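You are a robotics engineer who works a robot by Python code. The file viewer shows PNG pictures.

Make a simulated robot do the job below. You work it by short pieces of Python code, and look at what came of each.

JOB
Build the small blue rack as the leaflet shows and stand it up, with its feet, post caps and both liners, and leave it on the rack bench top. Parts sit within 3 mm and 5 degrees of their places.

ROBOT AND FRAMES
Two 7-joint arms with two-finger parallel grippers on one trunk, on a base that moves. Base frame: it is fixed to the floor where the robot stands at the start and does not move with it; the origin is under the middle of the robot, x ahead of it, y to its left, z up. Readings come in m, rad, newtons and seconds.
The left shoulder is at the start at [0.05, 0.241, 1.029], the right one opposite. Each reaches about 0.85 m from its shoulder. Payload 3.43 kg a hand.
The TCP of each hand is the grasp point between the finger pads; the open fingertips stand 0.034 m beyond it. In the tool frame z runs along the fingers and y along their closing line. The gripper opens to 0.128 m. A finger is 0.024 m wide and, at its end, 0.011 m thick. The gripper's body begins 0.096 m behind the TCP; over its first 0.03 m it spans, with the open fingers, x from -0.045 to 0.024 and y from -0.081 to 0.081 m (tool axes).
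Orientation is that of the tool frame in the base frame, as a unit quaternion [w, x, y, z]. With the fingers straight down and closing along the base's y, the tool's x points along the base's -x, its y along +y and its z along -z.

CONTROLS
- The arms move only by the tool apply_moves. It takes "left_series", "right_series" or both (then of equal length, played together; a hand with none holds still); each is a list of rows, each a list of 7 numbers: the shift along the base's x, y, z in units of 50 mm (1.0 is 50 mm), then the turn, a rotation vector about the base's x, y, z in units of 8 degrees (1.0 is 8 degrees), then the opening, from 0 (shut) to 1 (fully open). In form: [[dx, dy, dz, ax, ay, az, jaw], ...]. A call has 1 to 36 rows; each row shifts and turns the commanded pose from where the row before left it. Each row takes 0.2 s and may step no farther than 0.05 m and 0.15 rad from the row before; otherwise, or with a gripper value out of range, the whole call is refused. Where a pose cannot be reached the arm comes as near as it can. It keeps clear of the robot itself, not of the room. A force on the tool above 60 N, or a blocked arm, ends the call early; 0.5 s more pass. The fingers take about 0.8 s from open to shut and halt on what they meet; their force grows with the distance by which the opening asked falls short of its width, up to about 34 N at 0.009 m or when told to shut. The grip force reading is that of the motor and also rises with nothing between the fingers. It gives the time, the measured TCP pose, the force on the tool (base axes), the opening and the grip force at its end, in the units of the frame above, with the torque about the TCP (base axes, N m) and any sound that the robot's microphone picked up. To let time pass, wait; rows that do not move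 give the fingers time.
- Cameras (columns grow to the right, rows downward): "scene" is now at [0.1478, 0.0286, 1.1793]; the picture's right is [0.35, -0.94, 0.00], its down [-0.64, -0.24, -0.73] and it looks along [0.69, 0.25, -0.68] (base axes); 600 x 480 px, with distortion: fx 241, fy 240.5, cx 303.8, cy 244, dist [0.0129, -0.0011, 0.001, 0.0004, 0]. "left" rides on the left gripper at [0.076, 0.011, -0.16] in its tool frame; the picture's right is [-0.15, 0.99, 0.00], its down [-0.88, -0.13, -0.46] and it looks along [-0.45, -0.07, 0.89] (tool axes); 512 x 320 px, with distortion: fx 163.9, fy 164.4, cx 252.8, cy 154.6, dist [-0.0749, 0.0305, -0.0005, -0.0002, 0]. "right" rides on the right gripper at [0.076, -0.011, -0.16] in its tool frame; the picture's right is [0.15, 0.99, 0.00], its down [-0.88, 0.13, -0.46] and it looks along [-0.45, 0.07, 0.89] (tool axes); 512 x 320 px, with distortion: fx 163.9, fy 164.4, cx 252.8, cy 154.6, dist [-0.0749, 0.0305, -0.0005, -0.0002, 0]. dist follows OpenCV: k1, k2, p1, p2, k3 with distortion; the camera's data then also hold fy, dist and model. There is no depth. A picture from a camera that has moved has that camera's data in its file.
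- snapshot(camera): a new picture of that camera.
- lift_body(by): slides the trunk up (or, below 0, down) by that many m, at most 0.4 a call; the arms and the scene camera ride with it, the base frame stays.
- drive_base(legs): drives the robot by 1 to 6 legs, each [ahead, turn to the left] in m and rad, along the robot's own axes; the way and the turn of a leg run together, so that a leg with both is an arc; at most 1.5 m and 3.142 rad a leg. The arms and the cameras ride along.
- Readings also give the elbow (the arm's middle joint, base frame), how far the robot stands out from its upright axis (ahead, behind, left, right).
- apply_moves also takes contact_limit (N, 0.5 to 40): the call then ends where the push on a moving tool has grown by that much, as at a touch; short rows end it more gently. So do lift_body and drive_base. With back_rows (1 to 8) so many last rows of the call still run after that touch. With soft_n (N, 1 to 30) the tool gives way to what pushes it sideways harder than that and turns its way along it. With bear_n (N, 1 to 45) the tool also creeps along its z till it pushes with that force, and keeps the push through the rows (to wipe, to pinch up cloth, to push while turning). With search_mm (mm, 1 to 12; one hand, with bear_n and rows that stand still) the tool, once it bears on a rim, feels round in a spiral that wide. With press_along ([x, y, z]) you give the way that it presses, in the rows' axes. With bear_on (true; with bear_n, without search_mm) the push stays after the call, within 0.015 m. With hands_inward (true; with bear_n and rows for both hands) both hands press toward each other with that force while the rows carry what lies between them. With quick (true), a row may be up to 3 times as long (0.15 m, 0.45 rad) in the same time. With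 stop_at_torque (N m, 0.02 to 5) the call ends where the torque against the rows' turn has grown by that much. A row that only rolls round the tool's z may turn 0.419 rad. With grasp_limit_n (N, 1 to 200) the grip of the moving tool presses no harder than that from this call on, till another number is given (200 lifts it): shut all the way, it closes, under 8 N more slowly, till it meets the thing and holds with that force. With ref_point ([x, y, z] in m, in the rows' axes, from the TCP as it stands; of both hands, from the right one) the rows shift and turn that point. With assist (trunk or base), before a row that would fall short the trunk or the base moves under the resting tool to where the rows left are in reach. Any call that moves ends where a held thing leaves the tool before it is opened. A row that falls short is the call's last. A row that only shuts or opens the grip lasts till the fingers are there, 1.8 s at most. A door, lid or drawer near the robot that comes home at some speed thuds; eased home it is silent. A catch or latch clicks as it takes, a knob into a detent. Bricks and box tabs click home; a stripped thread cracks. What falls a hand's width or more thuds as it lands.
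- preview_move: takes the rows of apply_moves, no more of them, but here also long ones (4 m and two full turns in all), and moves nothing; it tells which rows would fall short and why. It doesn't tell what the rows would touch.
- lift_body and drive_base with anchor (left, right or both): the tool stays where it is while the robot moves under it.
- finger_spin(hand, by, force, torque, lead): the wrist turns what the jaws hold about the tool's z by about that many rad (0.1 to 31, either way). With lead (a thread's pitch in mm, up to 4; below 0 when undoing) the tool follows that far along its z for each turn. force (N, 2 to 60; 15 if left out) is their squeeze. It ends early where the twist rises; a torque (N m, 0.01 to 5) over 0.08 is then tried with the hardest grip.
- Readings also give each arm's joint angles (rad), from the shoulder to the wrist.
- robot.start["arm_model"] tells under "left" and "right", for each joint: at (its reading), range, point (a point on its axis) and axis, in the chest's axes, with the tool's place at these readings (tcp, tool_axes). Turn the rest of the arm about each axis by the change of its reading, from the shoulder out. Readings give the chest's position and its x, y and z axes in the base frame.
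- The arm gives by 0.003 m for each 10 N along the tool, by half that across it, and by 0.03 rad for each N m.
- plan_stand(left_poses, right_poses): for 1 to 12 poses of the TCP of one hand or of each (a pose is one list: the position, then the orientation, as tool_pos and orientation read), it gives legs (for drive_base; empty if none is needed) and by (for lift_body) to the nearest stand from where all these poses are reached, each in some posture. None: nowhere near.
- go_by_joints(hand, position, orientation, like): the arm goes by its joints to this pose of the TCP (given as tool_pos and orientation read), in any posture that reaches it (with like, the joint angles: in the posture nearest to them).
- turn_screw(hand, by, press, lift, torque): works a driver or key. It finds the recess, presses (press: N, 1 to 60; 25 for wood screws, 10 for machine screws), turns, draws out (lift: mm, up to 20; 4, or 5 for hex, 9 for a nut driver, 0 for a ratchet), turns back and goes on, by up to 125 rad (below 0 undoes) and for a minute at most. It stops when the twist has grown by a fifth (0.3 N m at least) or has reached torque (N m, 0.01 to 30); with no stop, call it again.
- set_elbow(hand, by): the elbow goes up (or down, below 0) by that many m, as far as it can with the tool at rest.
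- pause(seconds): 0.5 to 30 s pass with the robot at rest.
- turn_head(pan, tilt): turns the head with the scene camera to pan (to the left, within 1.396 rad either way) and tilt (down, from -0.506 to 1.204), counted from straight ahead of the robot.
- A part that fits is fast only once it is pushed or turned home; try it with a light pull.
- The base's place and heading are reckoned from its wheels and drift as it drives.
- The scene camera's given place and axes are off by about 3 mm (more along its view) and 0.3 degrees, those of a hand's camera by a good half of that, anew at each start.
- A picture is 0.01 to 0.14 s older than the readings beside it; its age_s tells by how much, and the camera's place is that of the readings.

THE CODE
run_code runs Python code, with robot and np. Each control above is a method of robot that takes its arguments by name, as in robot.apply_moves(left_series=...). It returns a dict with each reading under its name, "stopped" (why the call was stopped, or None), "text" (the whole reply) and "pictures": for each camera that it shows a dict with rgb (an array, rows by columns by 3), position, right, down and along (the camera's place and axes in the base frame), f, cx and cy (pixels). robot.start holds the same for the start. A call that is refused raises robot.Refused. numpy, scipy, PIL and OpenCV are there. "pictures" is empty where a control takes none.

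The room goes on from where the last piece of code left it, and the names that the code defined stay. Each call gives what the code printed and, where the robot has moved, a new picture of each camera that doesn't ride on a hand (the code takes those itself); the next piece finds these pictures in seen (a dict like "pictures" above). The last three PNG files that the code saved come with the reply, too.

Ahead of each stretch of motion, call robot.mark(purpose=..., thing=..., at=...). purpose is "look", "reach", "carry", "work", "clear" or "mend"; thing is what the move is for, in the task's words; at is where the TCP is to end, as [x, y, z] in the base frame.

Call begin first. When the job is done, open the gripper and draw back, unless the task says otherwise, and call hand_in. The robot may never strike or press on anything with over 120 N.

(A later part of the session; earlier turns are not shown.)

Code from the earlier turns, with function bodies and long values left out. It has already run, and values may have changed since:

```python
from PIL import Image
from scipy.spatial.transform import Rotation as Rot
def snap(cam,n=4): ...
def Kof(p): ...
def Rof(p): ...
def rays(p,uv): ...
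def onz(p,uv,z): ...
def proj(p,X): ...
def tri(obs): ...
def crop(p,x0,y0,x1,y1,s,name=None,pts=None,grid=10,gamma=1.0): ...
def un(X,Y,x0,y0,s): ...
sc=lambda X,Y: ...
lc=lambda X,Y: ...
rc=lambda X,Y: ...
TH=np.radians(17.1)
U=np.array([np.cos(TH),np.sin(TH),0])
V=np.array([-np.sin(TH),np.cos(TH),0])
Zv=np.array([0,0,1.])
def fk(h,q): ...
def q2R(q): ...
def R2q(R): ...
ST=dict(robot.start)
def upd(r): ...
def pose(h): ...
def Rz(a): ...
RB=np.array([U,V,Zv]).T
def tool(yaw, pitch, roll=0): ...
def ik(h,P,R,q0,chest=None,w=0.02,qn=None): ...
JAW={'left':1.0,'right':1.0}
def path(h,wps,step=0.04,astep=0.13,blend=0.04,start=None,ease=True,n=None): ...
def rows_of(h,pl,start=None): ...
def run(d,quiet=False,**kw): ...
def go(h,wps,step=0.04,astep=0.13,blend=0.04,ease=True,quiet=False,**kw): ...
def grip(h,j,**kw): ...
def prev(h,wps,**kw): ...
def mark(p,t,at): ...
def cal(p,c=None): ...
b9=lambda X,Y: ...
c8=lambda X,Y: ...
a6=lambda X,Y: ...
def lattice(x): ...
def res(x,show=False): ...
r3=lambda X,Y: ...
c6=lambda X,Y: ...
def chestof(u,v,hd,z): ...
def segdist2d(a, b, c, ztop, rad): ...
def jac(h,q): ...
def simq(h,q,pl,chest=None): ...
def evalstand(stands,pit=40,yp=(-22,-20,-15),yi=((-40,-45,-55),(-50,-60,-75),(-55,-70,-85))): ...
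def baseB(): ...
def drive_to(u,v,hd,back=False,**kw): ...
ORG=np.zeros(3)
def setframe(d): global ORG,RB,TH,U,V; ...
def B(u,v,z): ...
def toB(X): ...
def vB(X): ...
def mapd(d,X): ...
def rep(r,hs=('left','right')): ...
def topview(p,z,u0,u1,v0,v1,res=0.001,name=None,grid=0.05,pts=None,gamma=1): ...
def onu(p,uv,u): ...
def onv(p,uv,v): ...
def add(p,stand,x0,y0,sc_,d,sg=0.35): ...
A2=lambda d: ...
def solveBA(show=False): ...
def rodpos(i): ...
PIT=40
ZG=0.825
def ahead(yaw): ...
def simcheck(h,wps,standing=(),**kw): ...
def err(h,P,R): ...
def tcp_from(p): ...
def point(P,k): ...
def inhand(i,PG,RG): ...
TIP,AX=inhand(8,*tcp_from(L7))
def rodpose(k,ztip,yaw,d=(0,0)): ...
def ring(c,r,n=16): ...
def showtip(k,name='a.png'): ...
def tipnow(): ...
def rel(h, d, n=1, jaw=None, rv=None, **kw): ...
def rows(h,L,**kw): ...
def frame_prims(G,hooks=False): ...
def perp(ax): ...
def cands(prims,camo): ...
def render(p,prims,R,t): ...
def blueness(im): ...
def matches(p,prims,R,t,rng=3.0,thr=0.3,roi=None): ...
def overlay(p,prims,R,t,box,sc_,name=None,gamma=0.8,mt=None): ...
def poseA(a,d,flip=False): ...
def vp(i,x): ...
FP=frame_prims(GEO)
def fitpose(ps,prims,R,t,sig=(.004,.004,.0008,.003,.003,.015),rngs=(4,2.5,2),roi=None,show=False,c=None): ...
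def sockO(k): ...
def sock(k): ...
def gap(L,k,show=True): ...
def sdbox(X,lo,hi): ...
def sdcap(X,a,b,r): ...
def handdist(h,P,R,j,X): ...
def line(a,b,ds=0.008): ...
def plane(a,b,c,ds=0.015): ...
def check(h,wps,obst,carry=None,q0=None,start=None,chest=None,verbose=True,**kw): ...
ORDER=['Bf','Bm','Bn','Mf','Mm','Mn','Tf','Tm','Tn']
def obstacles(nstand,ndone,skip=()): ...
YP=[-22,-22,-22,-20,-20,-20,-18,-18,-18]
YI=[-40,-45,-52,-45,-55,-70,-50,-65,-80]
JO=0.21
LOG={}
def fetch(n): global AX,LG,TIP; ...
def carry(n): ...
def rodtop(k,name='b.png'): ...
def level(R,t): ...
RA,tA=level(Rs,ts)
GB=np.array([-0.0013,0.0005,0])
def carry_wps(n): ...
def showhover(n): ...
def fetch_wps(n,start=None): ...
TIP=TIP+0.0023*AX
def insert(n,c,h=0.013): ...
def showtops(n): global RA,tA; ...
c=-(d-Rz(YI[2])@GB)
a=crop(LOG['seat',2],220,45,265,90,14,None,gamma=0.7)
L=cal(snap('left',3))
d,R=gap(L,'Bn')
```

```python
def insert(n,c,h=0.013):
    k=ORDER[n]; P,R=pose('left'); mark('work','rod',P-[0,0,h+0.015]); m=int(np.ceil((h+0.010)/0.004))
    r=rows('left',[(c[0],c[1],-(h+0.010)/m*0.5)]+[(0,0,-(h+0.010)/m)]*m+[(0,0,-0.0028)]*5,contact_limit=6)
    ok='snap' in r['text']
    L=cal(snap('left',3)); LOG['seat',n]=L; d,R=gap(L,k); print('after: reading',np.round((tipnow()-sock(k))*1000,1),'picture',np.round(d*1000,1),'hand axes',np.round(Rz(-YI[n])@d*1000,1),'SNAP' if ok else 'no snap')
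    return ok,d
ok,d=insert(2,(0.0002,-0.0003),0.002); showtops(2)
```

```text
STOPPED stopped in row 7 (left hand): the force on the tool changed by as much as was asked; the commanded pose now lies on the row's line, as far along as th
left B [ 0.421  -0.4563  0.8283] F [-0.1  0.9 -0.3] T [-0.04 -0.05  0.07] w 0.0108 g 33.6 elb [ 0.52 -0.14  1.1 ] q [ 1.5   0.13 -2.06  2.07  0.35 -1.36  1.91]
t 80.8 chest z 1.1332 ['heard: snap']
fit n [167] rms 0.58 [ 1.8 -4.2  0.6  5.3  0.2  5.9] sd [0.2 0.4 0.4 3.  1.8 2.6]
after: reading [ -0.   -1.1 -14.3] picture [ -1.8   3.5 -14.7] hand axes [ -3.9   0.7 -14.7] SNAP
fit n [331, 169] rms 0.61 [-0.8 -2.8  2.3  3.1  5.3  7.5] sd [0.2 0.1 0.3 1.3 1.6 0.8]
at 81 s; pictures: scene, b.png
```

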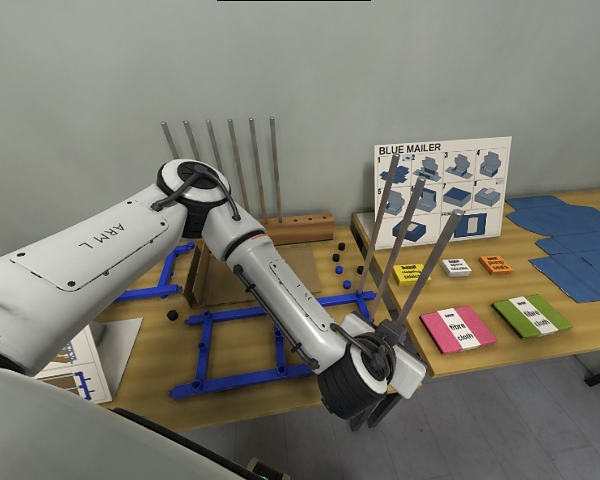

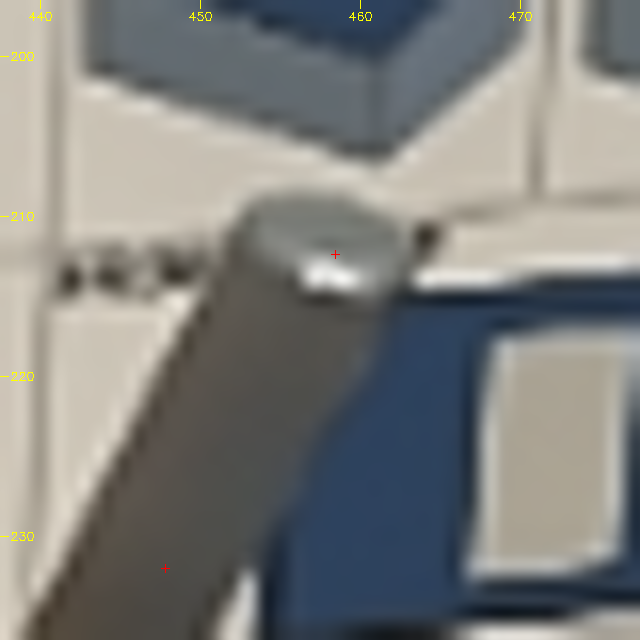

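```python
def refitA(show=True):
    global RA,tA
    S=cal(snap('scene',4)); RA,tA=level(*fitpose(S,FP,RA,tA,sig=(.004,.004,.0003,.001,.001,.015),show=show)); return S
def fetch(n,lift=0):
    global TIP,AX,LG
    P,R=pose('left'); mark('clear','rod',P-0.058*(RB@ahead(YI[n-1])))
    if JAW['left']==0: upd(robot.apply_moves(left_series=[[0,0,0,0,0,0,JO]])); JAW['left']=JO
    if lift: upd(robot.lift_body(by=lift))
    w,g,Rp=fetch_wps(n)
    if lift: w[1]=(w[1][0]+[0,0,0.04],)+w[1][1:]
    c,e=check('left',w,obstacles(9-n,n),blend=0.025)
    assert c>=2 and e<0.002,(c,e)
    mark('reach','rod',B(*g))
    pl=path('left',w,blend=0.025,step=0.036); r=run({'left':pl},quiet=True); assert not r['stopped']
    L=cal(snap('left',2)); e1=err('left',B(*g),Rp); e2=vB(tcp_from(L)[0]-B(*g))*1000; print('at rod',e1,np.round(e2,1))
    lat=((e1[0]+e2)/2)@ahead(YP[n]+90)
    if abs(lat)>1.6: rel('left',-lat/1000*ahead(YP[n]+90))
    refitA()
    grip('left',0.0); assert 0.009<ST['left_gripper_width']<0.013
    LG=cal(snap('left',2)); Pa,Ra=tcp_from(LG); Pb,Rb=pose('left')
    TIP,AX=inhand(8-n,(Pa+Pb+tcp_from(L)[0])/3,Rot.from_matrix([Ra,Rb]).mean().as_matrix()); print('TIP',TIP,AX); LOG['grip',n]=LG
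def carry_wps(n):
    k=ORDER[n]; P,R=pose('left'); p=toB(P); Ph,Rh=rodpose(k,0.739,YI[n]); Ph=Ph+RB@Rz(YI[n])@np.array([0.0005,0,0]); ph=toB(Ph)
    w=[(P+[0,0,0.115],R,0),(B(0.80,p[1]+0.005,0.94),None,0)]
    if n%3: w+=[(B(0.66,max(ph[1]+0.085,p[1]),0.92),tool((YP[n]+YI[n])/2,PIT),0),(B(ph[0]+0.02,ph[1]+0.075,0.895),Rh,0)]
    w+=[(Ph+[0,0,0.03],Rh,0),(Ph,Rh,0)]
    return w,Ph,Rh
def centre(n,d,tol=0.0008):
    for it in range(2):
        if np.hypot(*d[:2])<tol: break
        upd(robot.apply_moves(left_series=[[*map(float,RB@np.r_[-d[:2],min(0,0.003-d[2])]/0.05),0,0,0,0]]))
        L=cal(snap('left',3)); LOG['hover',n]=L; d,R=gap(L,ORDER[n],False); d=d-Rz(YI[n])@GB; print('gap mm',np.round(d*1000,1)); tol=0.0012
    return d
fetch(3,lift=0.075); d=carry(3); showhover(3)
```

```text
rows 18 err 0.0001 q [ 1.51  0.46 -2.42  1.07  0.51 -0.45  1.93] dq 0.19 {'wall': ('fing', 12, 17), 'stand': ('fing', 9, 17), 'stock': ('fing', 6, 16), 'rods': ('fing', 7, 1)}
at rod (array([-1.7,  0.8,  0.4]), array([0.5, 5.4, 3.4])) [-2.1  2.3  0.1]
fit n [571] rms 0.33 [ 0.4  1.1 -0.4  0.2  0.5 -3.3] sd [0.2 0.1 0.3 0.9 1.1 0.7]
left B [ 0.8619 -0.2652  0.8249] F [-0.6 -0.3  0.3] T [-0.03  0.01  0.  ] w 0.0105 g 33.8 elb [ 0.55 -0.01  1.15] q [ 1.39  0.56 -2.11  1.09  0.52 -0.52  1.65]
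t 88.7 chest z 1.2094 
TIP [0.0892 0.     0.0797] [-0.7624  0.     -0.6471]
rows 13 err 0.0001 q [ 1.47  1.08 -2.27  2.23 -0.1  -0.85  1.75] dq 0.17 {'wall': ('fing', 16, 1), 'stand': ('held', 10, 0), 'stock': ('body', 12, 1)}
fit n [261] rms 0.90 [-0.1 -1.9  1.  -0.5 -0.6 -2.8] sd [0.2 0.3 0.3 1.3 2.1 1.2]
gap mm [1.6 0.1 9. ] pose err (array([ 1.2, -0.4,  3. ]), array([-0.4, -0.3, -0.8]))
top px [259.9395 194.0322] px per mm ahead [ 0.4089 -0.2521] left [-0.4283 -0.1849] up [-0.0734 -0.5114]
at 92 s; pictures: scene, a.png
```

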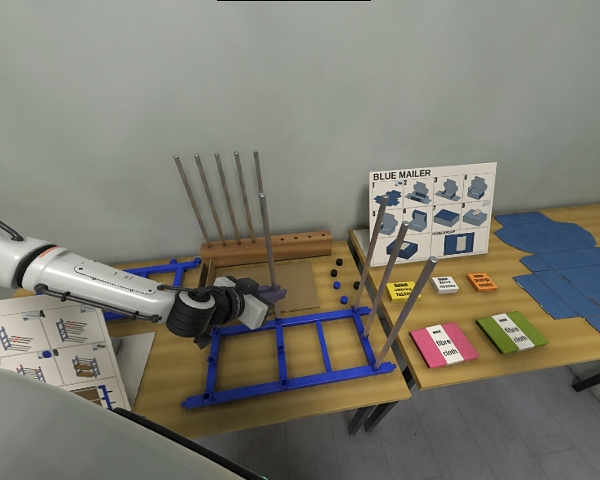

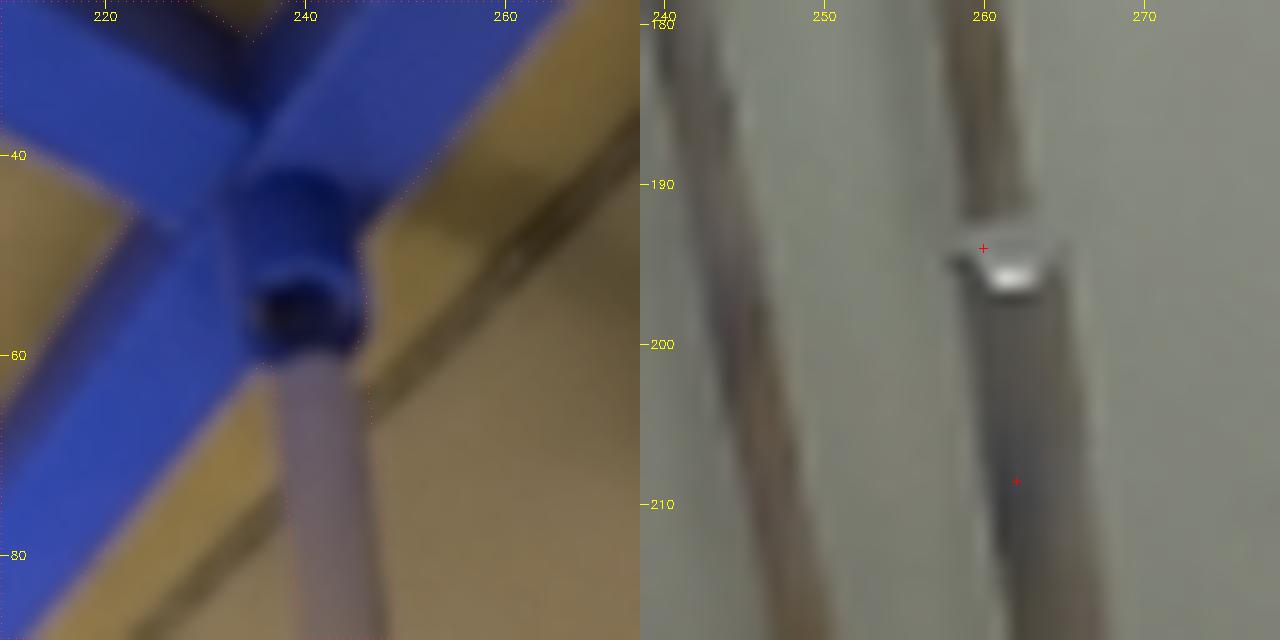

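```python
d=centre(3,d); ok,d=insert(3,-0.6*d[:2],d[2]); showtops(3)
```

```text
gap mm [ 1.4 -0.8  2.6]
gap mm [0.3 0.5 2. ]
STOPPED stopped in row 3 (left hand): the force on the tool changed by as much as was asked; the commanded pose now lies on the row's line, as far along as th
left B [ 0.5836 -0.2259  0.8512] F [-0.5  0.4  0.1] T [0.07 0.04 0.02] w 0.0105 g 33.8 elb [0.5  0.16 1.16] q [ 1.29  1.11 -2.1   2.2  -0.11 -0.84  1.67]
t 94.8 chest z 1.2133 
fit n [266] rms 0.88 [ 1.2 -1.9  2.5 -0.2 -1.1 -5.5] sd [0.2 0.3 0.3 1.2 2.1 1.1]
after: reading [-0.3 -0.7  0.1] picture [-1.4  2.3 -0.7] hand axes [-2.6  0.6 -0.7] no snap
fit n [510, 273] rms 0.76 [ 0.1 -0.6  2.7  1.2 -9.  -1.6] sd [0.1 0.1 0.2 1.2 2.1 0.7]
at 95 s; pictures: scene, b.png
```

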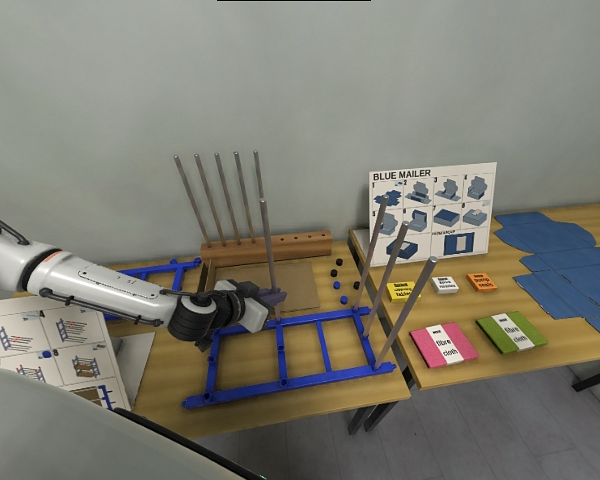

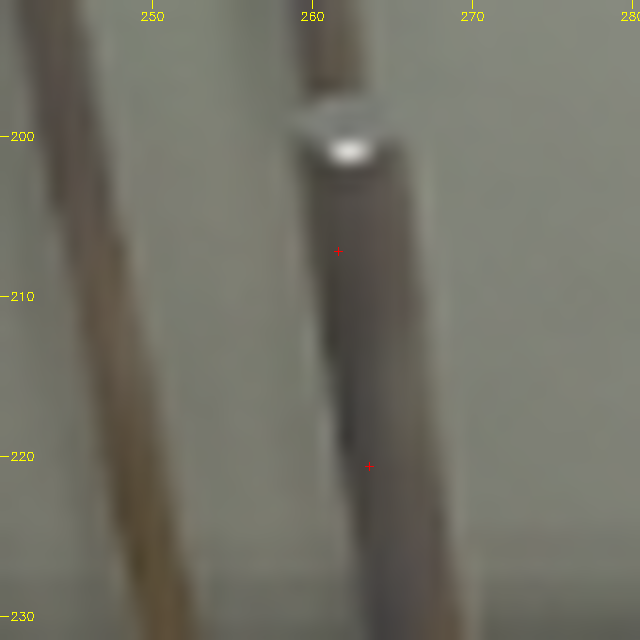

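```python
r=rows('left',[(0,0,0)]*2,bear_n=12,press_along=[0,0,-1],search_mm=4)
L=cal(snap('left',3)); d,R=gap(L,ORDER[3]); print('after: reading',np.round((tipnow()-sock(ORDER[3]))*1000,1),'hand axes',np.round(Rz(-YI[3])@d*1000,1))
overlay(L,FP,*fitpose(L,FP,RA,tA),(60,0,460,200),4,'a.png',mt=fitpose.MT[0][1])
showtops(3)
```

```text
STOPPED stopped in row 2 (left hand): it sank and bears again, or is held from two sides; the commanded pose is now the measured one
left B [ 0.5846 -0.2276  0.837 ] F [-0.6  0.5  0.5] T [-0.02  0.02 -0.04] w 0.0105 g 34.0 elb [0.5  0.15 1.15] q [ 1.24  1.09 -2.08  2.16 -0.15 -0.83  1.7 ]
t 97.3 chest z 1.2131 ['the left tool went since the first touch: [0.0007, -0.0004, -0.0004]', 'heard: snap']
fit n [275] rms 0.87 [ 2.6 -4.5  1.5 -0.1 -3.2 -8.9] sd [0.2 0.3 0.3 1.1 2.4 1. ]
after: reading [  1.4  -2.  -14. ] hand axes [ -3.4   1.2 -14.5]
fit n [507, 279] rms 0.78 [ 1.3 -1.8  2.9  5.2 -4.5 -4.1] sd [0.1 0.1 0.2 1.2 1.9 0.7]
at 97 s; pictures: scene, a.png, b.png
```

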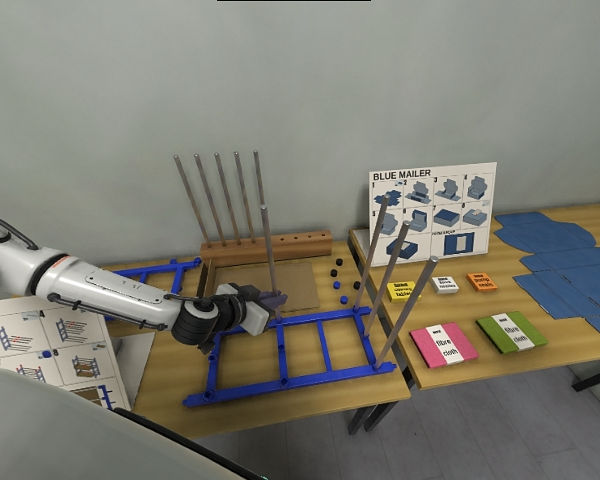

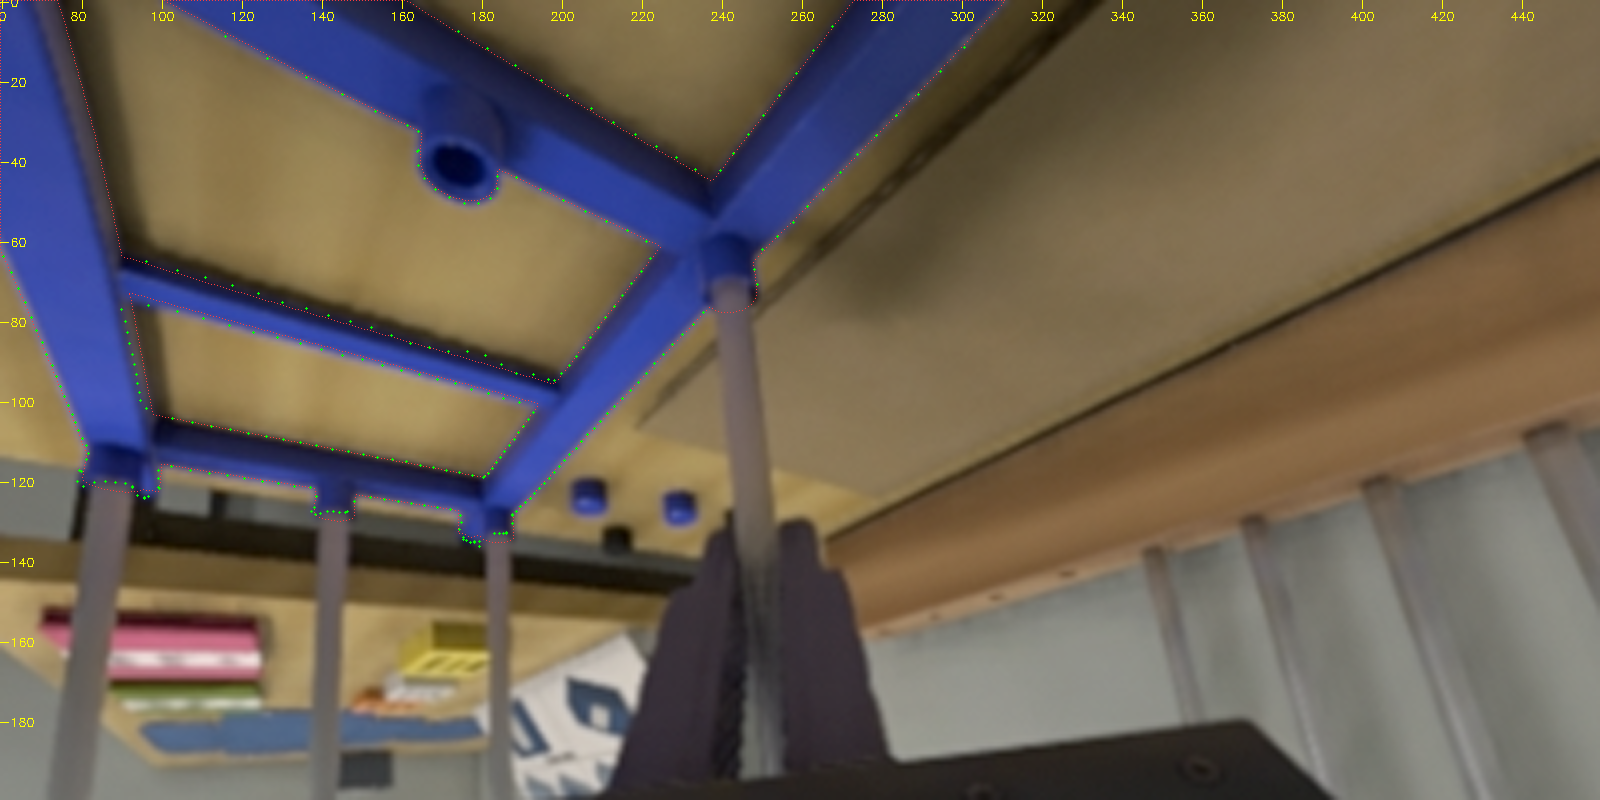

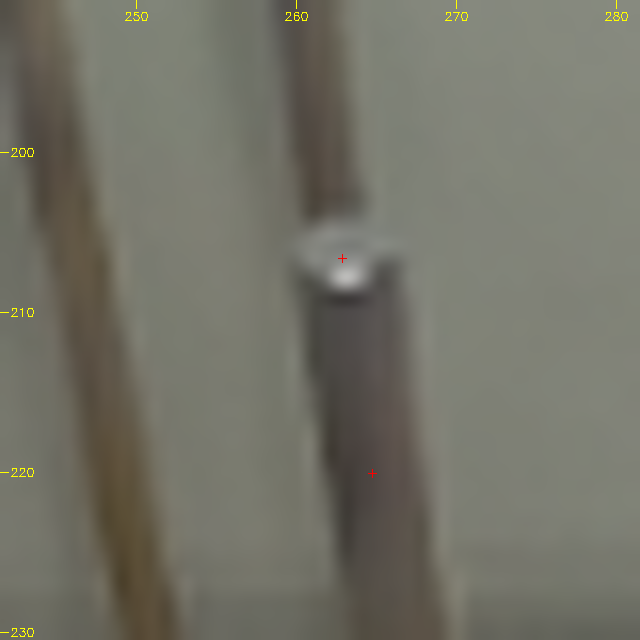

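```python
def gap(L,k,show=True):
    P,R=tcp_from(L); s0=RA@sockO(k)+tA; so=sockO(k)
    Ra,ta=fitpose(L,FP,RA,tA,show=show,c=s0,roi=lambda X,uv:np.hypot(*(X-so)[:,:2].T)<0.12); s_=Ra@sockO(k)+ta
    return vB(P+R@TIP-s_),R
for n in range(4):
    if ('seat',n) in LOG: pass
def seat(n,d):
    P,R=pose('left'); mark('work','rod',P-[0,0,d[2]+0.015])
    if np.hypot(*d[:2])>0.0012: upd(robot.apply_moves(left_series=[[*map(float,RB@np.r_[-d[:2],min(0,0.004-d[2])]/0.05),0,0,0,0]]))
    r=rows('left',[(0,0,0)]*2,bear_n=12,press_along=[0,0,-1],search_mm=4); ok='snap' in r['text']
    L=cal(snap('left',3)); LOG['seat',n]=L; d,R=gap(L,ORDER[n],False); print(n,'after: reading',np.round((tipnow()-sock(ORDER[n]))*1000,1),'hand axes',np.round(Rz(-YI[n])@d*1000,1),'SNAP' if ok else 'NO SNAP')
    return ok
def showtops(n):
    S=refitA(); top=RA@(sockO(ORDER[n])+[0,0,0.383])+tA; c=proj(S,top)[0]
    crop(S,c[0]-20,c[1]-15,c[0]+20,c[1]+25,12,'b.png',pts=proj(S,[top,top-0.03*Zv])); LOG['S',n]=(S,top,(int(c[0]-20),int(c[1]-15)))
refitA()
fetch(4); d=carry(4); showhover(4); ok=seat(4,d); showtops(4)
```

```text
fit n [509] rms 0.39 [ 0.7  0.3 -0.4  0.4  0.3 -1. ] sd [0.2 0.1 0.4 1.  1.  0.8]
rows 13 err 0.0001 q [ 1.35  0.71 -2.03  1.17  0.42 -0.51  1.62] dq 0.18 {'wall': ('fing', 13, 12), 'stand': ('fing', 9, 12), 'stock': ('fing', 6, 11), 'rods': ('fing', 6, 0)}
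at rod (array([ 1.1, -0.9,  1.1]), array([-2.7,  4.6, -0.1])) [ 1.9 -1.3  1.8]
fit n [567] rms 0.36 [-0.   0.  -0.4  0.4  0.3 -0.5] sd [0.2 0.1 0.4 1.  1.  0.7]
left B [ 0.8666 -0.2179  0.8258] F [0.5 2.7 0.7] T [ 0.09 -0.08  0.04] w 0.0108 g 33.8 elb [0.54 0.04 1.15] q [ 1.33  0.7  -2.    1.15  0.44 -0.5   1.59]
t 102.6 chest z 1.2149 
TIP [0.0939 0.     0.0763] [-0.7649  0.     -0.6442]
rows 17 err 0.0001 q [ 1.32  1.11 -2.24  2.36 -0.26 -0.88  1.67] dq 0.19 {'wall': ('fing', 12, 1), 'stand': ('held', 10, 0), 'stock': ('body', 9, 1), 'rods': ('body', 23, 6)}
fit n [127] rms 0.32 [-0.6 -2.   1.2  1.5 -1.1 -0.1] sd [0.2 0.3 0.3 2.4 2.6 2.7]
gap mm [-0.5 -1.2  7.3] pose err (array([-1.7, -2.4,  0.4]), array([-0.3, -2.8, -1. ]))
top px [264.5739 225.2976] px per mm ahead [ 0.5474 -0.2959] left [-0.4138 -0.3082] up [-0.076 -0.533]
STOPPED stopped in row 2 (left hand): it sank and bears again, or is held from two sides; the commanded pose is now the measured one
left B [ 0.5066 -0.2322  0.8374] F [-0.3  0.1 -0.9] T [0.12 0.02 0.01] w 0.0108 g 34.0 elb [0.49 0.16 1.14] q [ 1.15  1.11 -2.11  2.3  -0.31 -0.85  1.64]
t 111.0 chest z 1.2133 ['the left tool went since the first touch: [0.0007, -0.0004, -0.0007]', 'heard: snap']
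4 after: reading [  0.1  -1.  -15. ] hand axes [ -3.2   0.7 -15.6] SNAP
fit n [424] rms 0.41 [ 0.9 -1.5 -0.2  0.5 -0.1 -1.5] sd [0.2 0.1 0.3 1.1 1.  0.8]
at 111 s; pictures: scene, a.png, b.png
```

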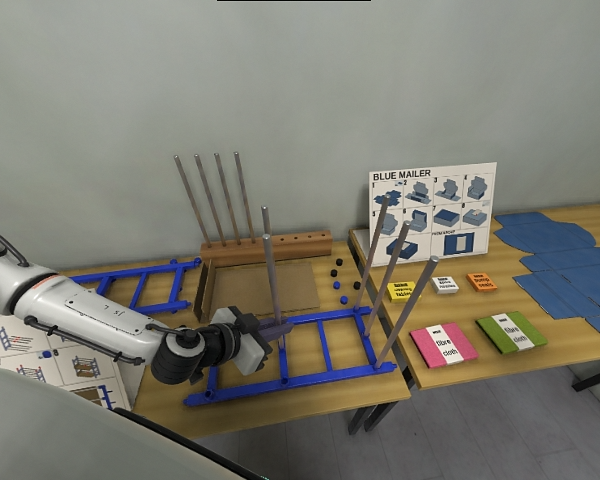

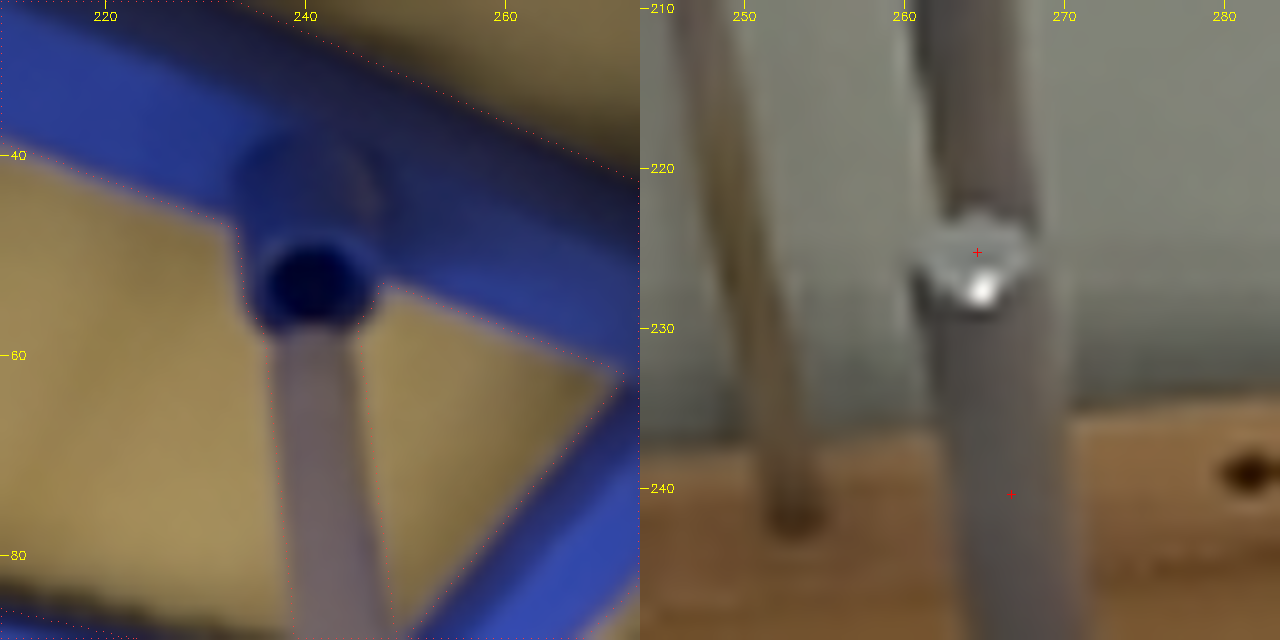

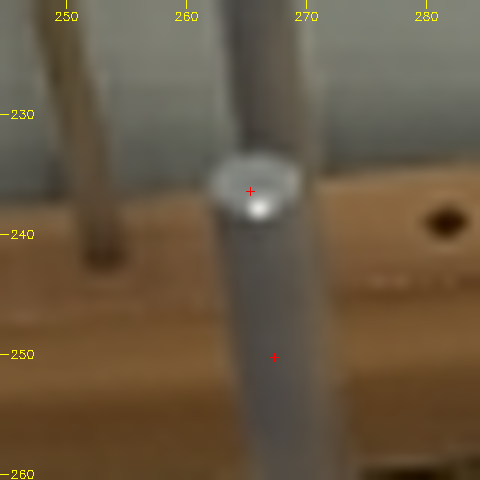

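```python
def dry(n0,chest=None):
    global TIP,AX
    q=np.array(ST['left_joint angles']); st=pose('left'); keep=(ST['left_tool_pos'],ST['left_orientation'],JAW['left'])
    if chest is not None: q=ik('left',*st,q,chest)[0]
    for n in range(n0,10):
        if n==9:
            p=toB(st[0]); JAW['left']=JO; check('left',[(B(*(p-0.058*ahead(YI[8]))),st[1],JO)],obstacles(0,9),q0=q,start=st,chest=chest); break
        JAW['left']=JO; w,g,Rp=fetch_wps(n,st); print(n,'fetch',end=' '); check('left',w,obstacles(9-n,n),q0=q,start=st,blend=0.025,chest=chest); q,st=check.last; print('   q4max %.2f'%max(x[0][3] for x in check.o))
        ST['left_tool_pos'],ST['left_orientation']=st[0],R2q(st[1]); JAW['left']=0.085
        w,Ph,Rh=carry_wps(n); w=[(a,b,0.085) for a,b,c in w]+[(Ph-[0,0,0.022],Rh,0.085)]; print(n,'carry',end=' ')
        check('left',w,obstacles(8-n,n),carry=lambda Y:sdcap(Y,TIP+0.085*AX,TIP+0.4*AX,0.006),q0=q,start=st,blend=0.02,chest=chest); q,st=check.last; print('   q4max %.2f'%max(x[0][3] for x in check.o))
    ST['left_tool_pos'],ST['left_orientation'],JAW['left']=keep
print(baseB(),toB(ST['chest position']))
dry(5)
```

```text
(np.float64(0.084479310605335), np.float64(-0.19435988628867623), np.float64(-28.7612925018514)) [ 0.0815 -0.1957  1.2133]
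5 fetch rows 14 err 0.0001 q [ 1.35  0.83 -2.03  1.24  0.36 -0.46  1.64] dq 0.17 {'wall': ('fing', 12, 13), 'stand': ('fing', 9, 13), 'stock': ('fing', 6, 12), 'rods': ('fing', 7, 1)}
   q4max 2.40
5 carry rows 19 err 0.0136 q [ 1.32  1.04 -2.45  2.4  -0.52 -0.83  1.69] dq 0.32 {'wall': ('fing', 13, 1), 'stand': ('held', 9, 0), 'stock': ('body', 10, 1), 'rods': ('fing', 34, 12)}
   q4max 2.50
6 fetch rows 17 err 0.0001 q [ 1.47  0.89 -2.26  1.29  0.23 -0.41  1.89] dq 0.18 {'leaflet': ('cam', 52, 7), 'wall': ('fing', 14, 16), 'stand': ('fing', 9, 16), 'stock': ('fing', 7, 16), 'rods': ('fing', 7, 1)}
   q4max 2.45
6 carry rows 14 err 0.0002 q [ 1.68  1.7  -2.55  2.11 -0.52 -0.2   1.7 ] dq 0.57 {'leaflet': ('cam', 23, 13), 'wall': ('fing', 10, 1), 'stand': ('held', 8, 0), 'stock': ('body', 13, 1)}
   q4max 2.22
7 fetch rows 14 err 0.0002 q [ 1.41  1.03 -2.16  1.31  0.2  -0.35  1.8 ] dq 0.14 {'leaflet': ('body', -16, 3), 'wall': ('fing', 13, 13), 'stand': ('fing', 9, 13), 'tabs': ('fing', 46, 11), 'stock': ('fing', 7, 13), 'rods': ('fing', 7, 1)}
   q4max 2.15
7 carry rows 18 err 0.0010 q [ 1.64  1.9  -2.56  2.2   2.16 -0.06 -1.31] dq 0.48 {'leaflet': ('body', -11, 12), 'wall': ('fing', 12, 1), 'stand': ('held', 8, 0), 'stock': ('fing', 15, 2), 'rods': ('wrist', -1, 5)}
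   q4max 2.29
8 fetch rows 15 err 0.0528 q [-1.15  2.14  0.18  1.51  2.78  0.29 -0.52] dq 1.31 {'leaflet': ('body', -19, 5), 'wall': ('fing', 13, 14), 'stand': ('fing', 9, 14), 'tabs': ('fing', 44, 12), 'stock': ('fing', 7, 13), 'rods': ('fing', 7, 1)}
   q4max 2.19
8 carry rows 20 err 0.0356 q [-0.19  1.79 -1.15  2.25  1.17  0.42 -0.41] dq 0.44 {'leaflet': ('cam', -14, 7), 'wall': ('fing', 11, 1), 'stand': ('held', 7, 0), 'tabs': ('held', 51, 0), 'rods': ('fing', 33, 13)}
   q4max 2.36
rows 4 err 0.0000 q [-0.28  1.87 -1.23  2.16  1.01  0.65 -0.3 ] dq 0.07 {'leaflet': ('body', 50, 3), 'rods': ('fing', 7, 1)}
at 111 s; pictures: none, as the robot has not moved
```

```python
def fetch_wps(n,start=None):
    P,R=start or pose('left'); p=toB(P); yi=YI[n-1]; g=np.r_[rodpos(8-n),ZG]; Rp=tool(YP[n],PIT); tv=p[1]
    w1=p-0.058*ahead(yi)+[0,0,0.004]; pre=g-0.07*ahead(YP[n])+[0,0,0.012]
    side=max(tv+0.09,min(pre[1]+0.02,tv+0.2))
    if n>=7:
        w=[(B(*(w1+[0,0,0.06])),R,JO),(B(w1[0]+0.03,tv+0.085,0.975),tool(yi+3,PIT),JO),(B(0.71,tv+0.085,0.985),tool(YP[n]-8,PIT),JO),(B(*(pre+[-0.005,0.005,0.06])),Rp,JO)]
        return w+[(B(*(g-0.04*ahead(YP[n])+[0,0,0.012])),Rp,JO),(B(*g),Rp,JO)],g,Rp
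    w=[(B(*w1),R,JO),(B(w1[0]+0.045,max(tv+0.09,w1[1]+0.03),0.85),tool(yi+3,PIT),JO)]
    if w1[0]<0.45: w+=[(B(0.56,side,0.865),tool((2*yi+YP[n])/3,PIT),JO)]
    return w+[(B(0.70,max(side,pre[1]+0.02),0.86),tool(YP[n]-4,PIT),JO),(B(*pre),Rp,JO),(B(*g),Rp,JO)],g,Rp
def carry_wps(n):
    k=ORDER[n]; P,R=pose('left'); p=toB(P); Ph,Rh=rodpose(k,0.739,YI[n]); Ph=Ph+RB@Rz(YI[n])@np.array([0.0015,0,0]); ph=toB(Ph)
    w=[(P+[0,0,0.115],R,0),(B(0.80,p[1]+0.005,0.94),None,0)]
    if n>=7: w=[(P+[0,0,0.115],R,0),(B(0.80,max(p[1]+0.005,ph[1]+0.06),0.98),tool(YP[n]-6,PIT),0),(B(0.68,ph[1]+0.085,0.99),tool((YP[n]+YI[n])/2,PIT),0),(B(ph[0]+0.02,ph[1]+0.075,0.97),Rh,0),(Ph+[0,0,0.06],Rh,0)]
    elif n%3: w+=[(B(0.66,max(ph[1]+0.085,p[1]),0.92),tool((YP[n]+YI[n])/2,PIT),0),(B(ph[0]+0.02,ph[1]+0.075,0.895),Rh,0)]
    w+=[(Ph+[0,0,0.03],Rh,0),(Ph,Rh,0)]
    return w,Ph,Rh
_check=check
def check(*a,**k):
    r=_check(*a,**k); check.last=getattr(_check,'last',None) or check.last; return r
check=_check
YI=[-40,-45,-52,-45,-55,-62,-38,-48,-62]
for hd,z in((-8,1.21),(-8,1.15)):
    print('heading',hd,z); dry(5,chestof(0.0815,-0.1957,hd,z))
```

```text
heading -8 1.21
5 fetch rows 14 err 0.0001 q [ 1.38  0.07 -2.44  0.58  1.4  -0.15  0.98] dq 0.53 {'wall': ('fing', 12, 13), 'stand': ('fing', 9, 13), 'stock': ('fing', 6, 12), 'rods': ('fing', 7, 1)}
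   q4max 2.20
5 carry rows 19 err 0.0002 q [ 1.34  0.63 -2.26  2.23 -0.19 -0.78  1.57] dq 0.33 {'wall': ('fing', 13, 1), 'stand': ('held', 8, 0), 'stock': ('body', 10, 1), 'rods': ('fing', 32, 13)}
   q4max 2.40
6 fetch rows 16 err 0.0002 q [ 1.45  0.16 -2.57  0.72  0.89 -0.11  1.58] dq 0.27 {'leaflet': ('body', 55, 7), 'wall': ('fing', 14, 15), 'stand': ('fing', 9, 15), 'stock': ('fing', 7, 15), 'rods': ('fing', 6, 1)}
   q4max 2.34
6 carry rows 14 err 0.0002 q [ 1.49  1.03 -2.29  2.01 -0.19 -0.48  1.72] dq 0.27 {'leaflet': ('body', 39, 13), 'wall': ('fing', 10, 1), 'stand': ('held', 8, 0), 'stock': ('body', 13, 1)}
   q4max 2.10
7 fetch rows 16 err 0.0002 q [ 1.43  0.32 -2.37  0.78  0.91 -0.11  1.32] dq 0.39 {'leaflet': ('cam', 13, 9), 'wall': ('fing', 13, 15), 'stand': ('fing', 9, 15), 'stock': ('fing', 7, 14), 'rods': ('fing', 7, 2)}
   q4max 2.29
7 carry rows 19 err 0.0002 q [ 1.32  1.24 -2.18  2.18 -0.25 -0.4   1.47] dq 0.55 {'leaflet': ('cam', 34, 7), 'wall': ('fing', 13, 1), 'stand': ('held', 8, 0), 'stock': ('fing', -1, 5), 'rods': ('fore', 28, 0)}
   q4max 2.36
8 fetch rows 18 err 0.0002 q [ 1.4   0.45 -2.26  0.8   1.23 -0.09  0.86] dq 0.51 {'leaflet': ('cam', 0, 12), 'wall': ('fing', 13, 17), 'stand': ('fing', 9, 17), 'tabs': ('fing', 55, 16), 'stock': ('fing', 7, 16), 'rods': ('fing', 7, 1)}
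   q4max 2.42
8 carry rows 21 err 0.0002 q [ 1.16  1.4  -2.11  2.28 -0.23 -0.2   1.15] dq 0.60 {'leaflet': ('cam', 34, 7), 'wall': ('fing', 11, 1), 'stand': ('held', 7, 0), 'tabs': ('held', 51, 0), 'rods': ('fing', 31, 13)}
   q4max 2.47
rows 4 err 0.0009 q [ 1.18  1.6  -2.2   2.29 -0.94 -0.04  1.73] dq 0.31 {'rods': ('fing', 7, 1)}
heading -8 1.15
5 fetch rows 14 err 0.0001 q [ 1.52  0.2  -2.26  0.82  1.17 -0.29  1.06] dq 0.22 {'wall': ('fing', 12, 13), 'stand': ('fing', 9, 13), 'stock': ('fing', 6, 12), 'rods': ('fing', 7, 1)}
   q4max 2.34
5 carry rows 19 err 0.0154 q [ 1.48  0.68 -2.2   2.38  0.02 -0.82  1.47] dq 0.28 {'wall': ('fing', 13, 1), 'stand': ('held', 8, 0), 'stock': ('body', 10, 1), 'rods': ('fing', 32, 13)}
   q4max 2.51
6 fetch rows 16 err 0.0002 q [ 1.6   0.25 -2.46  0.92  1.04 -0.21  1.35] dq 0.22 {'leaflet': ('body', 55, 7), 'wall': ('fing', 14, 15), 'stand': ('fing', 9, 15), 'stock': ('fing', 7, 15), 'rods': ('fing', 6, 1)}
   q4max 2.50
6 carry rows 14 err 0.0002 q [ 1.79  1.07 -2.44  2.14  0.03 -0.48  1.6 ] dq 0.34 {'leaflet': ('body', 39, 13), 'wall': ('fing', 10, 1), 'stand': ('held', 8, 0), 'stock': ('body', 13, 1)}
   q4max 2.21
7 fetch rows 16 err 0.0001 q [ 1.58  0.41 -2.33  0.98  1.04 -0.21  1.16] dq 0.36 {'leaflet': ('cam', 13, 9), 'wall': ('fing', 13, 15), 'stand': ('fing', 9, 15), 'stock': ('fing', 7, 14), 'rods': ('fing', 7, 2)}
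   q4max 2.37
7 carry rows 19 err 0.0002 q [ 1.67  1.32 -2.37  2.33  0.1  -0.41  1.22] dq 0.43 {'leaflet': ('cam', 34, 7), 'wall': ('fing', 13, 1), 'stand': ('held', 8, 0), 'stock': ('fing', -1, 5), 'rods': ('body', 32, 9)}
   q4max 2.45
8 fetch rows 18 err 0.0002 q [ 1.52  0.56 -2.16  0.99  1.2  -0.22  0.81] dq 0.45 {'leaflet': ('cam', 0, 12), 'wall': ('fing', 13, 17), 'stand': ('fing', 9, 17), 'tabs': ('fing', 55, 16), 'stock': ('fing', 7, 16), 'rods': ('fing', 7, 1)}
   q4max 2.51
8 carry rows 21 err 0.0201 q [ 1.77  1.53 -2.55  2.44  0.54 -0.24  0.46] dq 0.38 {'leaflet': ('cam', 34, 7), 'wall': ('fing', 11, 1), 'stand': ('held', 7, 0), 'tabs': ('held', 51, 0), 'rods': ('fing', 31, 13)}
   q4max 2.49
rows 4 err 0.0002 q [ 1.5   1.83 -2.28  2.44  1.49 -0.26 -0.66] dq 0.39 {'rods': ('fing', 7, 1)}
at 111 s; pictures: none, as the robot has not moved
```

```python
def fetch_wps(n,start=None):
    P,R=start or pose('left'); p=toB(P); yi=YI[n-1]; g=np.r_[rodpos(8-n),ZG]; Rp=tool(YP[n],PIT); tv=p[1]
    w1=p-0.058*ahead(yi)+[0,0,0.004]; pre=g-0.07*ahead(YP[n])+[0,0,0.012]
    side=max(tv+0.09,min(pre[1]+0.02,tv+0.2))
    if n>=7:
        w=[(B(*(w1+[0,0,0.05])),R,JO),(B(w1[0]+0.035,tv+0.08,0.96),tool(yi+3,PIT),JO),(B(0.70,tv+0.08,0.965),tool(YP[n]-8,PIT),JO),(B(*(pre+[0,0,0.1])),Rp,JO)]
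        return w+[(B(*(g-0.05*ahead(YP[n])+[0,0,0.025])),Rp,JO),(B(*g),Rp,JO)],g,Rp
    w=[(B(*w1),R,JO),(B(w1[0]+0.045,max(tv+0.09,w1[1]+0.03),0.85),tool(yi+3,PIT),JO)]
    if w1[0]<0.45: w+=[(B(0.56,side,0.865),tool((2*yi+YP[n])/3,PIT),JO)]
    return w+[(B(0.70,max(side,pre[1]+0.02),0.86),tool(YP[n]-4,PIT),JO),(B(*pre),Rp,JO),(B(*g),Rp,JO)],g,Rp
def carry_wps(n):
    k=ORDER[n]; P,R=pose('left'); p=toB(P); Ph,Rh=rodpose(k,0.739,YI[n]); Ph=Ph+RB@Rz(YI[n])@np.array([0.0015,0,0]); ph=toB(Ph)
    w=[(P+[0,0,0.115],R,0),(B(0.80,p[1]+0.005,0.945),None,0)]
    if n>=7: w+=[(B(0.70,ph[1]+0.08,0.965),tool((2*YP[n]+YI[n])/3,PIT),0),(B(ph[0]+0.02,ph[1]+0.075,0.96),Rh,0),(Ph+[0,0,0.06],Rh,0)]
    elif n%3: w+=[(B(0.66,max(ph[1]+0.085,p[1]),0.92),tool((YP[n]+YI[n])/2,PIT),0),(B(ph[0]+0.02,ph[1]+0.075,0.895),Rh,0)]
    w+=[(Ph+[0,0,0.03],Rh,0),(Ph,Rh,0)]
    return w,Ph,Rh
T0,A0=TIP.copy(),AX.copy(); PIT=50; ZG=0.828
TIP,AX=inhand(3,B(*rodpos(3),ZG),tool(0,PIT))
YI=[-40,-45,-52,-45,-55,-62,-38,-48,-62]; YP=[-22,-22,-22,-20,-20,-18,-16,-16,-14]
for hd,z in((-28.8,1.213),(-17,1.213)):
    print('heading',hd,z); dry(5,chestof(0.0815,-0.1957,hd,z))
TIP,AX=T0,A0
```

```text
heading -28.8 1.213
5 fetch rows 14 err 0.0002 q [ 1.44  0.77 -2.09  1.16  0.95 -0.49  1.17] dq 0.31 {'wall': ('fing', 13, 13), 'stand': ('fing', 10, 13), 'stock': ('body', 6, 13), 'rods': ('fing', 7, 1)}
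   q4max 2.42
5 carry rows 19 err 0.0317 q [ 1.3   0.95 -2.29  2.46 -0.09 -1.03  1.54] dq 0.26 {'wall': ('fing', 16, 1), 'stand': ('held', 10, 0), 'stock': ('body', 6, 1), 'rods': ('body', 32, 8)}
   q4max 2.51
6 fetch rows 16 err 0.0157 q [ 1.56  0.83 -2.31  1.22  0.93 -0.4   1.31] dq 0.18 {'wall': ('fing', 15, 15), 'stand': ('fing', 9, 15), 'stock': ('fing', 7, 14), 'rods': ('fing', 7, 1)}
   q4max 2.50
6 carry rows 14 err 0.0002 q [ 1.77  1.64 -2.56  2.24  0.19 -0.54  1.24] dq 0.27 {'leaflet': ('body', 47, 13), 'wall': ('fing', 13, 1), 'stand': ('held', 10, 0), 'tabs': ('fing', 58, 13), 'stock': ('body', 7, 2)}
   q4max 2.32
7 fetch rows 16 err 0.0001 q [ 1.28  1.03 -1.81  1.24  0.94 -0.49  0.94] dq 0.24 {'leaflet': ('body', 39, 2), 'wall': ('fing', 13, 15), 'stand': ('fing', 9, 15), 'tabs': ('fing', 59, 0), 'stock': ('fing', 7, 14), 'rods': ('fing', 7, 1)}
   q4max 2.44
7 carry rows 19 err 0.0187 q [ 1.65  1.84 -2.56  2.39  0.11 -0.46  0.99] dq 0.34 {'leaflet': ('cam', 42, 8), 'wall': ('fing', 16, 1), 'stand': ('held', 10, 0), 'stock': ('body', 7, 1), 'rods': ('wrist', 3, 5)}
   q4max 2.50
8 fetch rows 17 err 0.0132 q [ 0.68  1.05 -0.9   1.25  0.87 -0.68  0.56] dq 0.31 {'leaflet': ('cam', 38, 10), 'wall': ('fing', 15, 16), 'stand': ('fing', 9, 16), 'tabs': ('fing', 56, 15), 'stock': ('fing', 7, 15), 'rods': ('fing', 7, 1)}
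   q4max 2.50
8 carry rows 20 err 0.0372 q [ 1.48  1.99 -2.57  2.47  0.16 -0.3   0.6 ] dq 0.55 {'leaflet': ('cam', 38, 7), 'wall': ('fing', 14, 1), 'stand': ('held', 10, 0), 'tabs': ('held', 53, 0), 'rods': ('body', 23, 8)}
   q4max 2.50
rows 4 err 0.0000 q [ 1.25  2.15 -2.46  2.42  0.13 -0.07  0.51] dq 0.08 {'rods': ('fing', 7, 1)}
heading -17 1.213
5 fetch rows 14 err 0.0001 q [ 1.43  0.36 -2.18  0.81  1.37 -0.41  0.83] dq 0.26 {'wall': ('fing', 13, 13), 'stand': ('fing', 10, 13), 'stock': ('body', 6, 13), 'rods': ('fing', 7, 1)}
   q4max 2.30
5 carry rows 19 err 0.0001 q [ 1.37  0.73 -2.23  2.34  0.09 -0.91  1.45] dq 0.22 {'wall': ('fing', 16, 1), 'stand': ('held', 10, 0), 'stock': ('body', 6, 1), 'rods': ('body', 32, 8)}
   q4max 2.51
6 fetch rows 16 err 0.0001 q [ 1.53  0.42 -2.4   0.91  1.42 -0.31  0.95] dq 0.27 {'wall': ('fing', 15, 15), 'stand': ('fing', 9, 15), 'stock': ('fing', 7, 14), 'rods': ('fing', 7, 1)}
   q4max 2.46
6 carry rows 14 err 0.0001 q [ 1.7   1.2  -2.46  2.12  0.19 -0.52  1.43] dq 0.24 {'leaflet': ('body', 47, 13), 'wall': ('fing', 13, 1), 'stand': ('held', 10, 0), 'tabs': ('fing', 58, 13), 'stock': ('body', 7, 2)}
   q4max 2.20
7 fetch rows 16 err 0.0001 q [ 1.5   0.57 -2.28  0.96  1.38 -0.31  0.82] dq 0.34 {'leaflet': ('body', 39, 2), 'wall': ('fing', 13, 15), 'stand': ('fing', 9, 15), 'tabs': ('fing', 59, 0), 'stock': ('fing', 7, 14), 'rods': ('fing', 7, 1)}
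   q4max 2.35
7 carry rows 19 err 0.0002 q [ 1.64  1.39 -2.5   2.3   0.09 -0.49  1.23] dq 0.36 {'leaflet': ('cam', 42, 8), 'wall': ('fing', 16, 1), 'stand': ('held', 10, 0), 'stock': ('body', 7, 1), 'rods': ('wrist', 3, 5)}
   q4max 2.46
8 fetch rows 17 err 0.0001 q [ 1.38  0.72 -2.    0.99  1.28 -0.4   0.69] dq 0.40 {'leaflet': ('cam', 38, 10), 'wall': ('fing', 15, 16), 'stand': ('fing', 9, 16), 'tabs': ('fing', 56, 15), 'stock': ('fing', 7, 15), 'rods': ('fing', 7, 1)}
   q4max 2.50
8 carry rows 20 err 0.0342 q [ 1.58  1.58 -2.55  2.42  0.17 -0.37  0.78] dq 0.48 {'leaflet': ('cam', 38, 7), 'wall': ('fing', 14, 1), 'stand': ('held', 10, 0), 'tabs': ('held', 53, 0), 'rods': ('body', 23, 8)}
   q4max 2.46
rows 4 err 0.0002 q [ 1.3   1.83 -2.33  2.41  0.5  -0.21  0.28] dq 0.19 {'rods': ('fing', 7, 1)}
at 111 s; pictures: none, as the robot has not moved
```

```python
def carry_wps(n):
    k=ORDER[n]; P,R=pose('left'); p=toB(P); Ph,Rh=rodpose(k,0.739,YI[n]); Ph=Ph+RB@Rz(YI[n])@np.array([0.0015,0,0]); ph=toB(Ph)
    w=[(P+[0,0,0.115],R,0),(B(0.80,p[1]+0.005,0.945),None,0)]
    if n>=7: w=[(P+[0,0,0.115],R,0),(B(0.812,p[1]+0.012,0.95),None,0),(B(0.79,ph[1]+0.065,0.96),tool(YP[n]-8,PIT),0),(B(0.69,ph[1]+0.08,0.965),tool((YP[n]+YI[n])/2,PIT),0),(B(ph[0]+0.03,ph[1]+0.07,0.95),Rh,0),(Ph+[0,0,0.05],Rh,0)]
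    elif n%3: w+=[(B(0.66,max(ph[1]+0.085,p[1]),0.92),tool((YP[n]+YI[n])/2,PIT),0),(B(ph[0]+0.02,ph[1]+0.07,0.89),Rh,0)]
    w+=[(Ph+[0,0,0.03],Rh,0),(Ph,Rh,0)]
    return w,Ph,Rh
def shiftframe(R0_,t0_,R1_,t1_):
    global U,V,RB,ORG,TH
    Rd=R1_@R0_.T; td=t1_-Rd@t0_; td[2]=0; ORG=Rd@ORG+td; RB=Rd@RB; U,V=RB[:,0].copy(),RB[:,1].copy(); TH=np.arctan2(U[1],U[0])
    print('drift',np.round(vB(t1_-t0_)*1000,1),'deg %.2f'%np.degrees(np.arctan2(Rd[1,0],Rd[0,0])))
P,R=pose('left'); mark('clear','rod',P-0.058*(RB@ahead(YI[4])))
upd(robot.apply_moves(left_series=[[0,0,0,0,0,0,JO]])); JAW['left']=JO
w,g,Rp=fetch_wps(5); w=w[:2]+[(B(0.68,-0.125,0.865),tool(-24,PIT),JO)]
c,e=check('left',w,obstacles(4,5),blend=0.025); assert c>=2 and e<0.002
mark('reach','rod',B(*g)); go('left',w,blend=0.025,step=0.036)
refitA(); Ra0,ta0=RA.copy(),tA.copy()
r=upd(robot.drive_base(legs=[[0,float(np.radians(17.5))]],anchor='left')); rep(r)
S=refitA(); refitA(); shiftframe(Ra0,ta0,RA,tA); print(baseB())
L=cal(snap('left')); crop(L,120,40,400,220,5,'a.png',pts=proj(L,[B(*rodpos(i),z) for i in range(9) for z in(0.7853,0.825,0.865)]));
```

```text
rows 9 err 0.0001 q [ 1.47  1.27 -2.06  2.07  0.43 -0.83  1.47] dq 0.32 {'rods': ('fing', 7, 1)}
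left B [ 0.6817 -0.1259  0.8662] F [-0.7  0.5  0.3] T [ 0.   -0.03  0.01] w 0.0268 g 0.0 elb [0.47 0.19 1.19] q [ 1.38  1.28 -1.94  2.06  0.45 -0.84  1.42]
t 114.4 chest z 1.2135 
fit n [536] rms 0.33 [ 0.1  0.1 -0.4  0.5  0.1 -0.2] sd [0.2 0.1 0.3 1.1 1.  0.7]
left B [ 0.6817 -0.1334  0.8656] F [-0.2 -0.2  0.1] T [-0.05 -0.05 -0.04] w 0.0268 g 0.0 elb [0.45 0.18 1.17] q [ 1.42  0.8  -1.93  1.79  0.62 -0.79  1.28]
right B [ 0.3243 -0.6285  1.1158] F [0.8 0.2 0. ] T [ 0.01 -0.03  0.01] w 0.0385 g 0.1 elb [ 0.07 -0.75  1.26] q [ 2.28  1.41 -1.86  2.11 -1.26  1.87 -1.94]
t 117.7 chest z 1.2158 
fit n [540] rms 0.38 [-0.5 -3.3 -0.2  0.6  0.6 -6.5] sd [0.1 0.1 0.3 1.1 1.1 0.7]
fit n [539] rms 0.38 [-0.  -0.  -0.2  0.7  0.5 -0.1] sd [0.1 0.1 0.3 1.2 1.1 0.7]
drift [-0.5 -3.3  0. ] deg -0.38
(np.float64(0.08024352171724515), np.float64(-0.194872658535758), np.float64(-12.053435849908006))
at 118 s; pictures: scene, a.png
```

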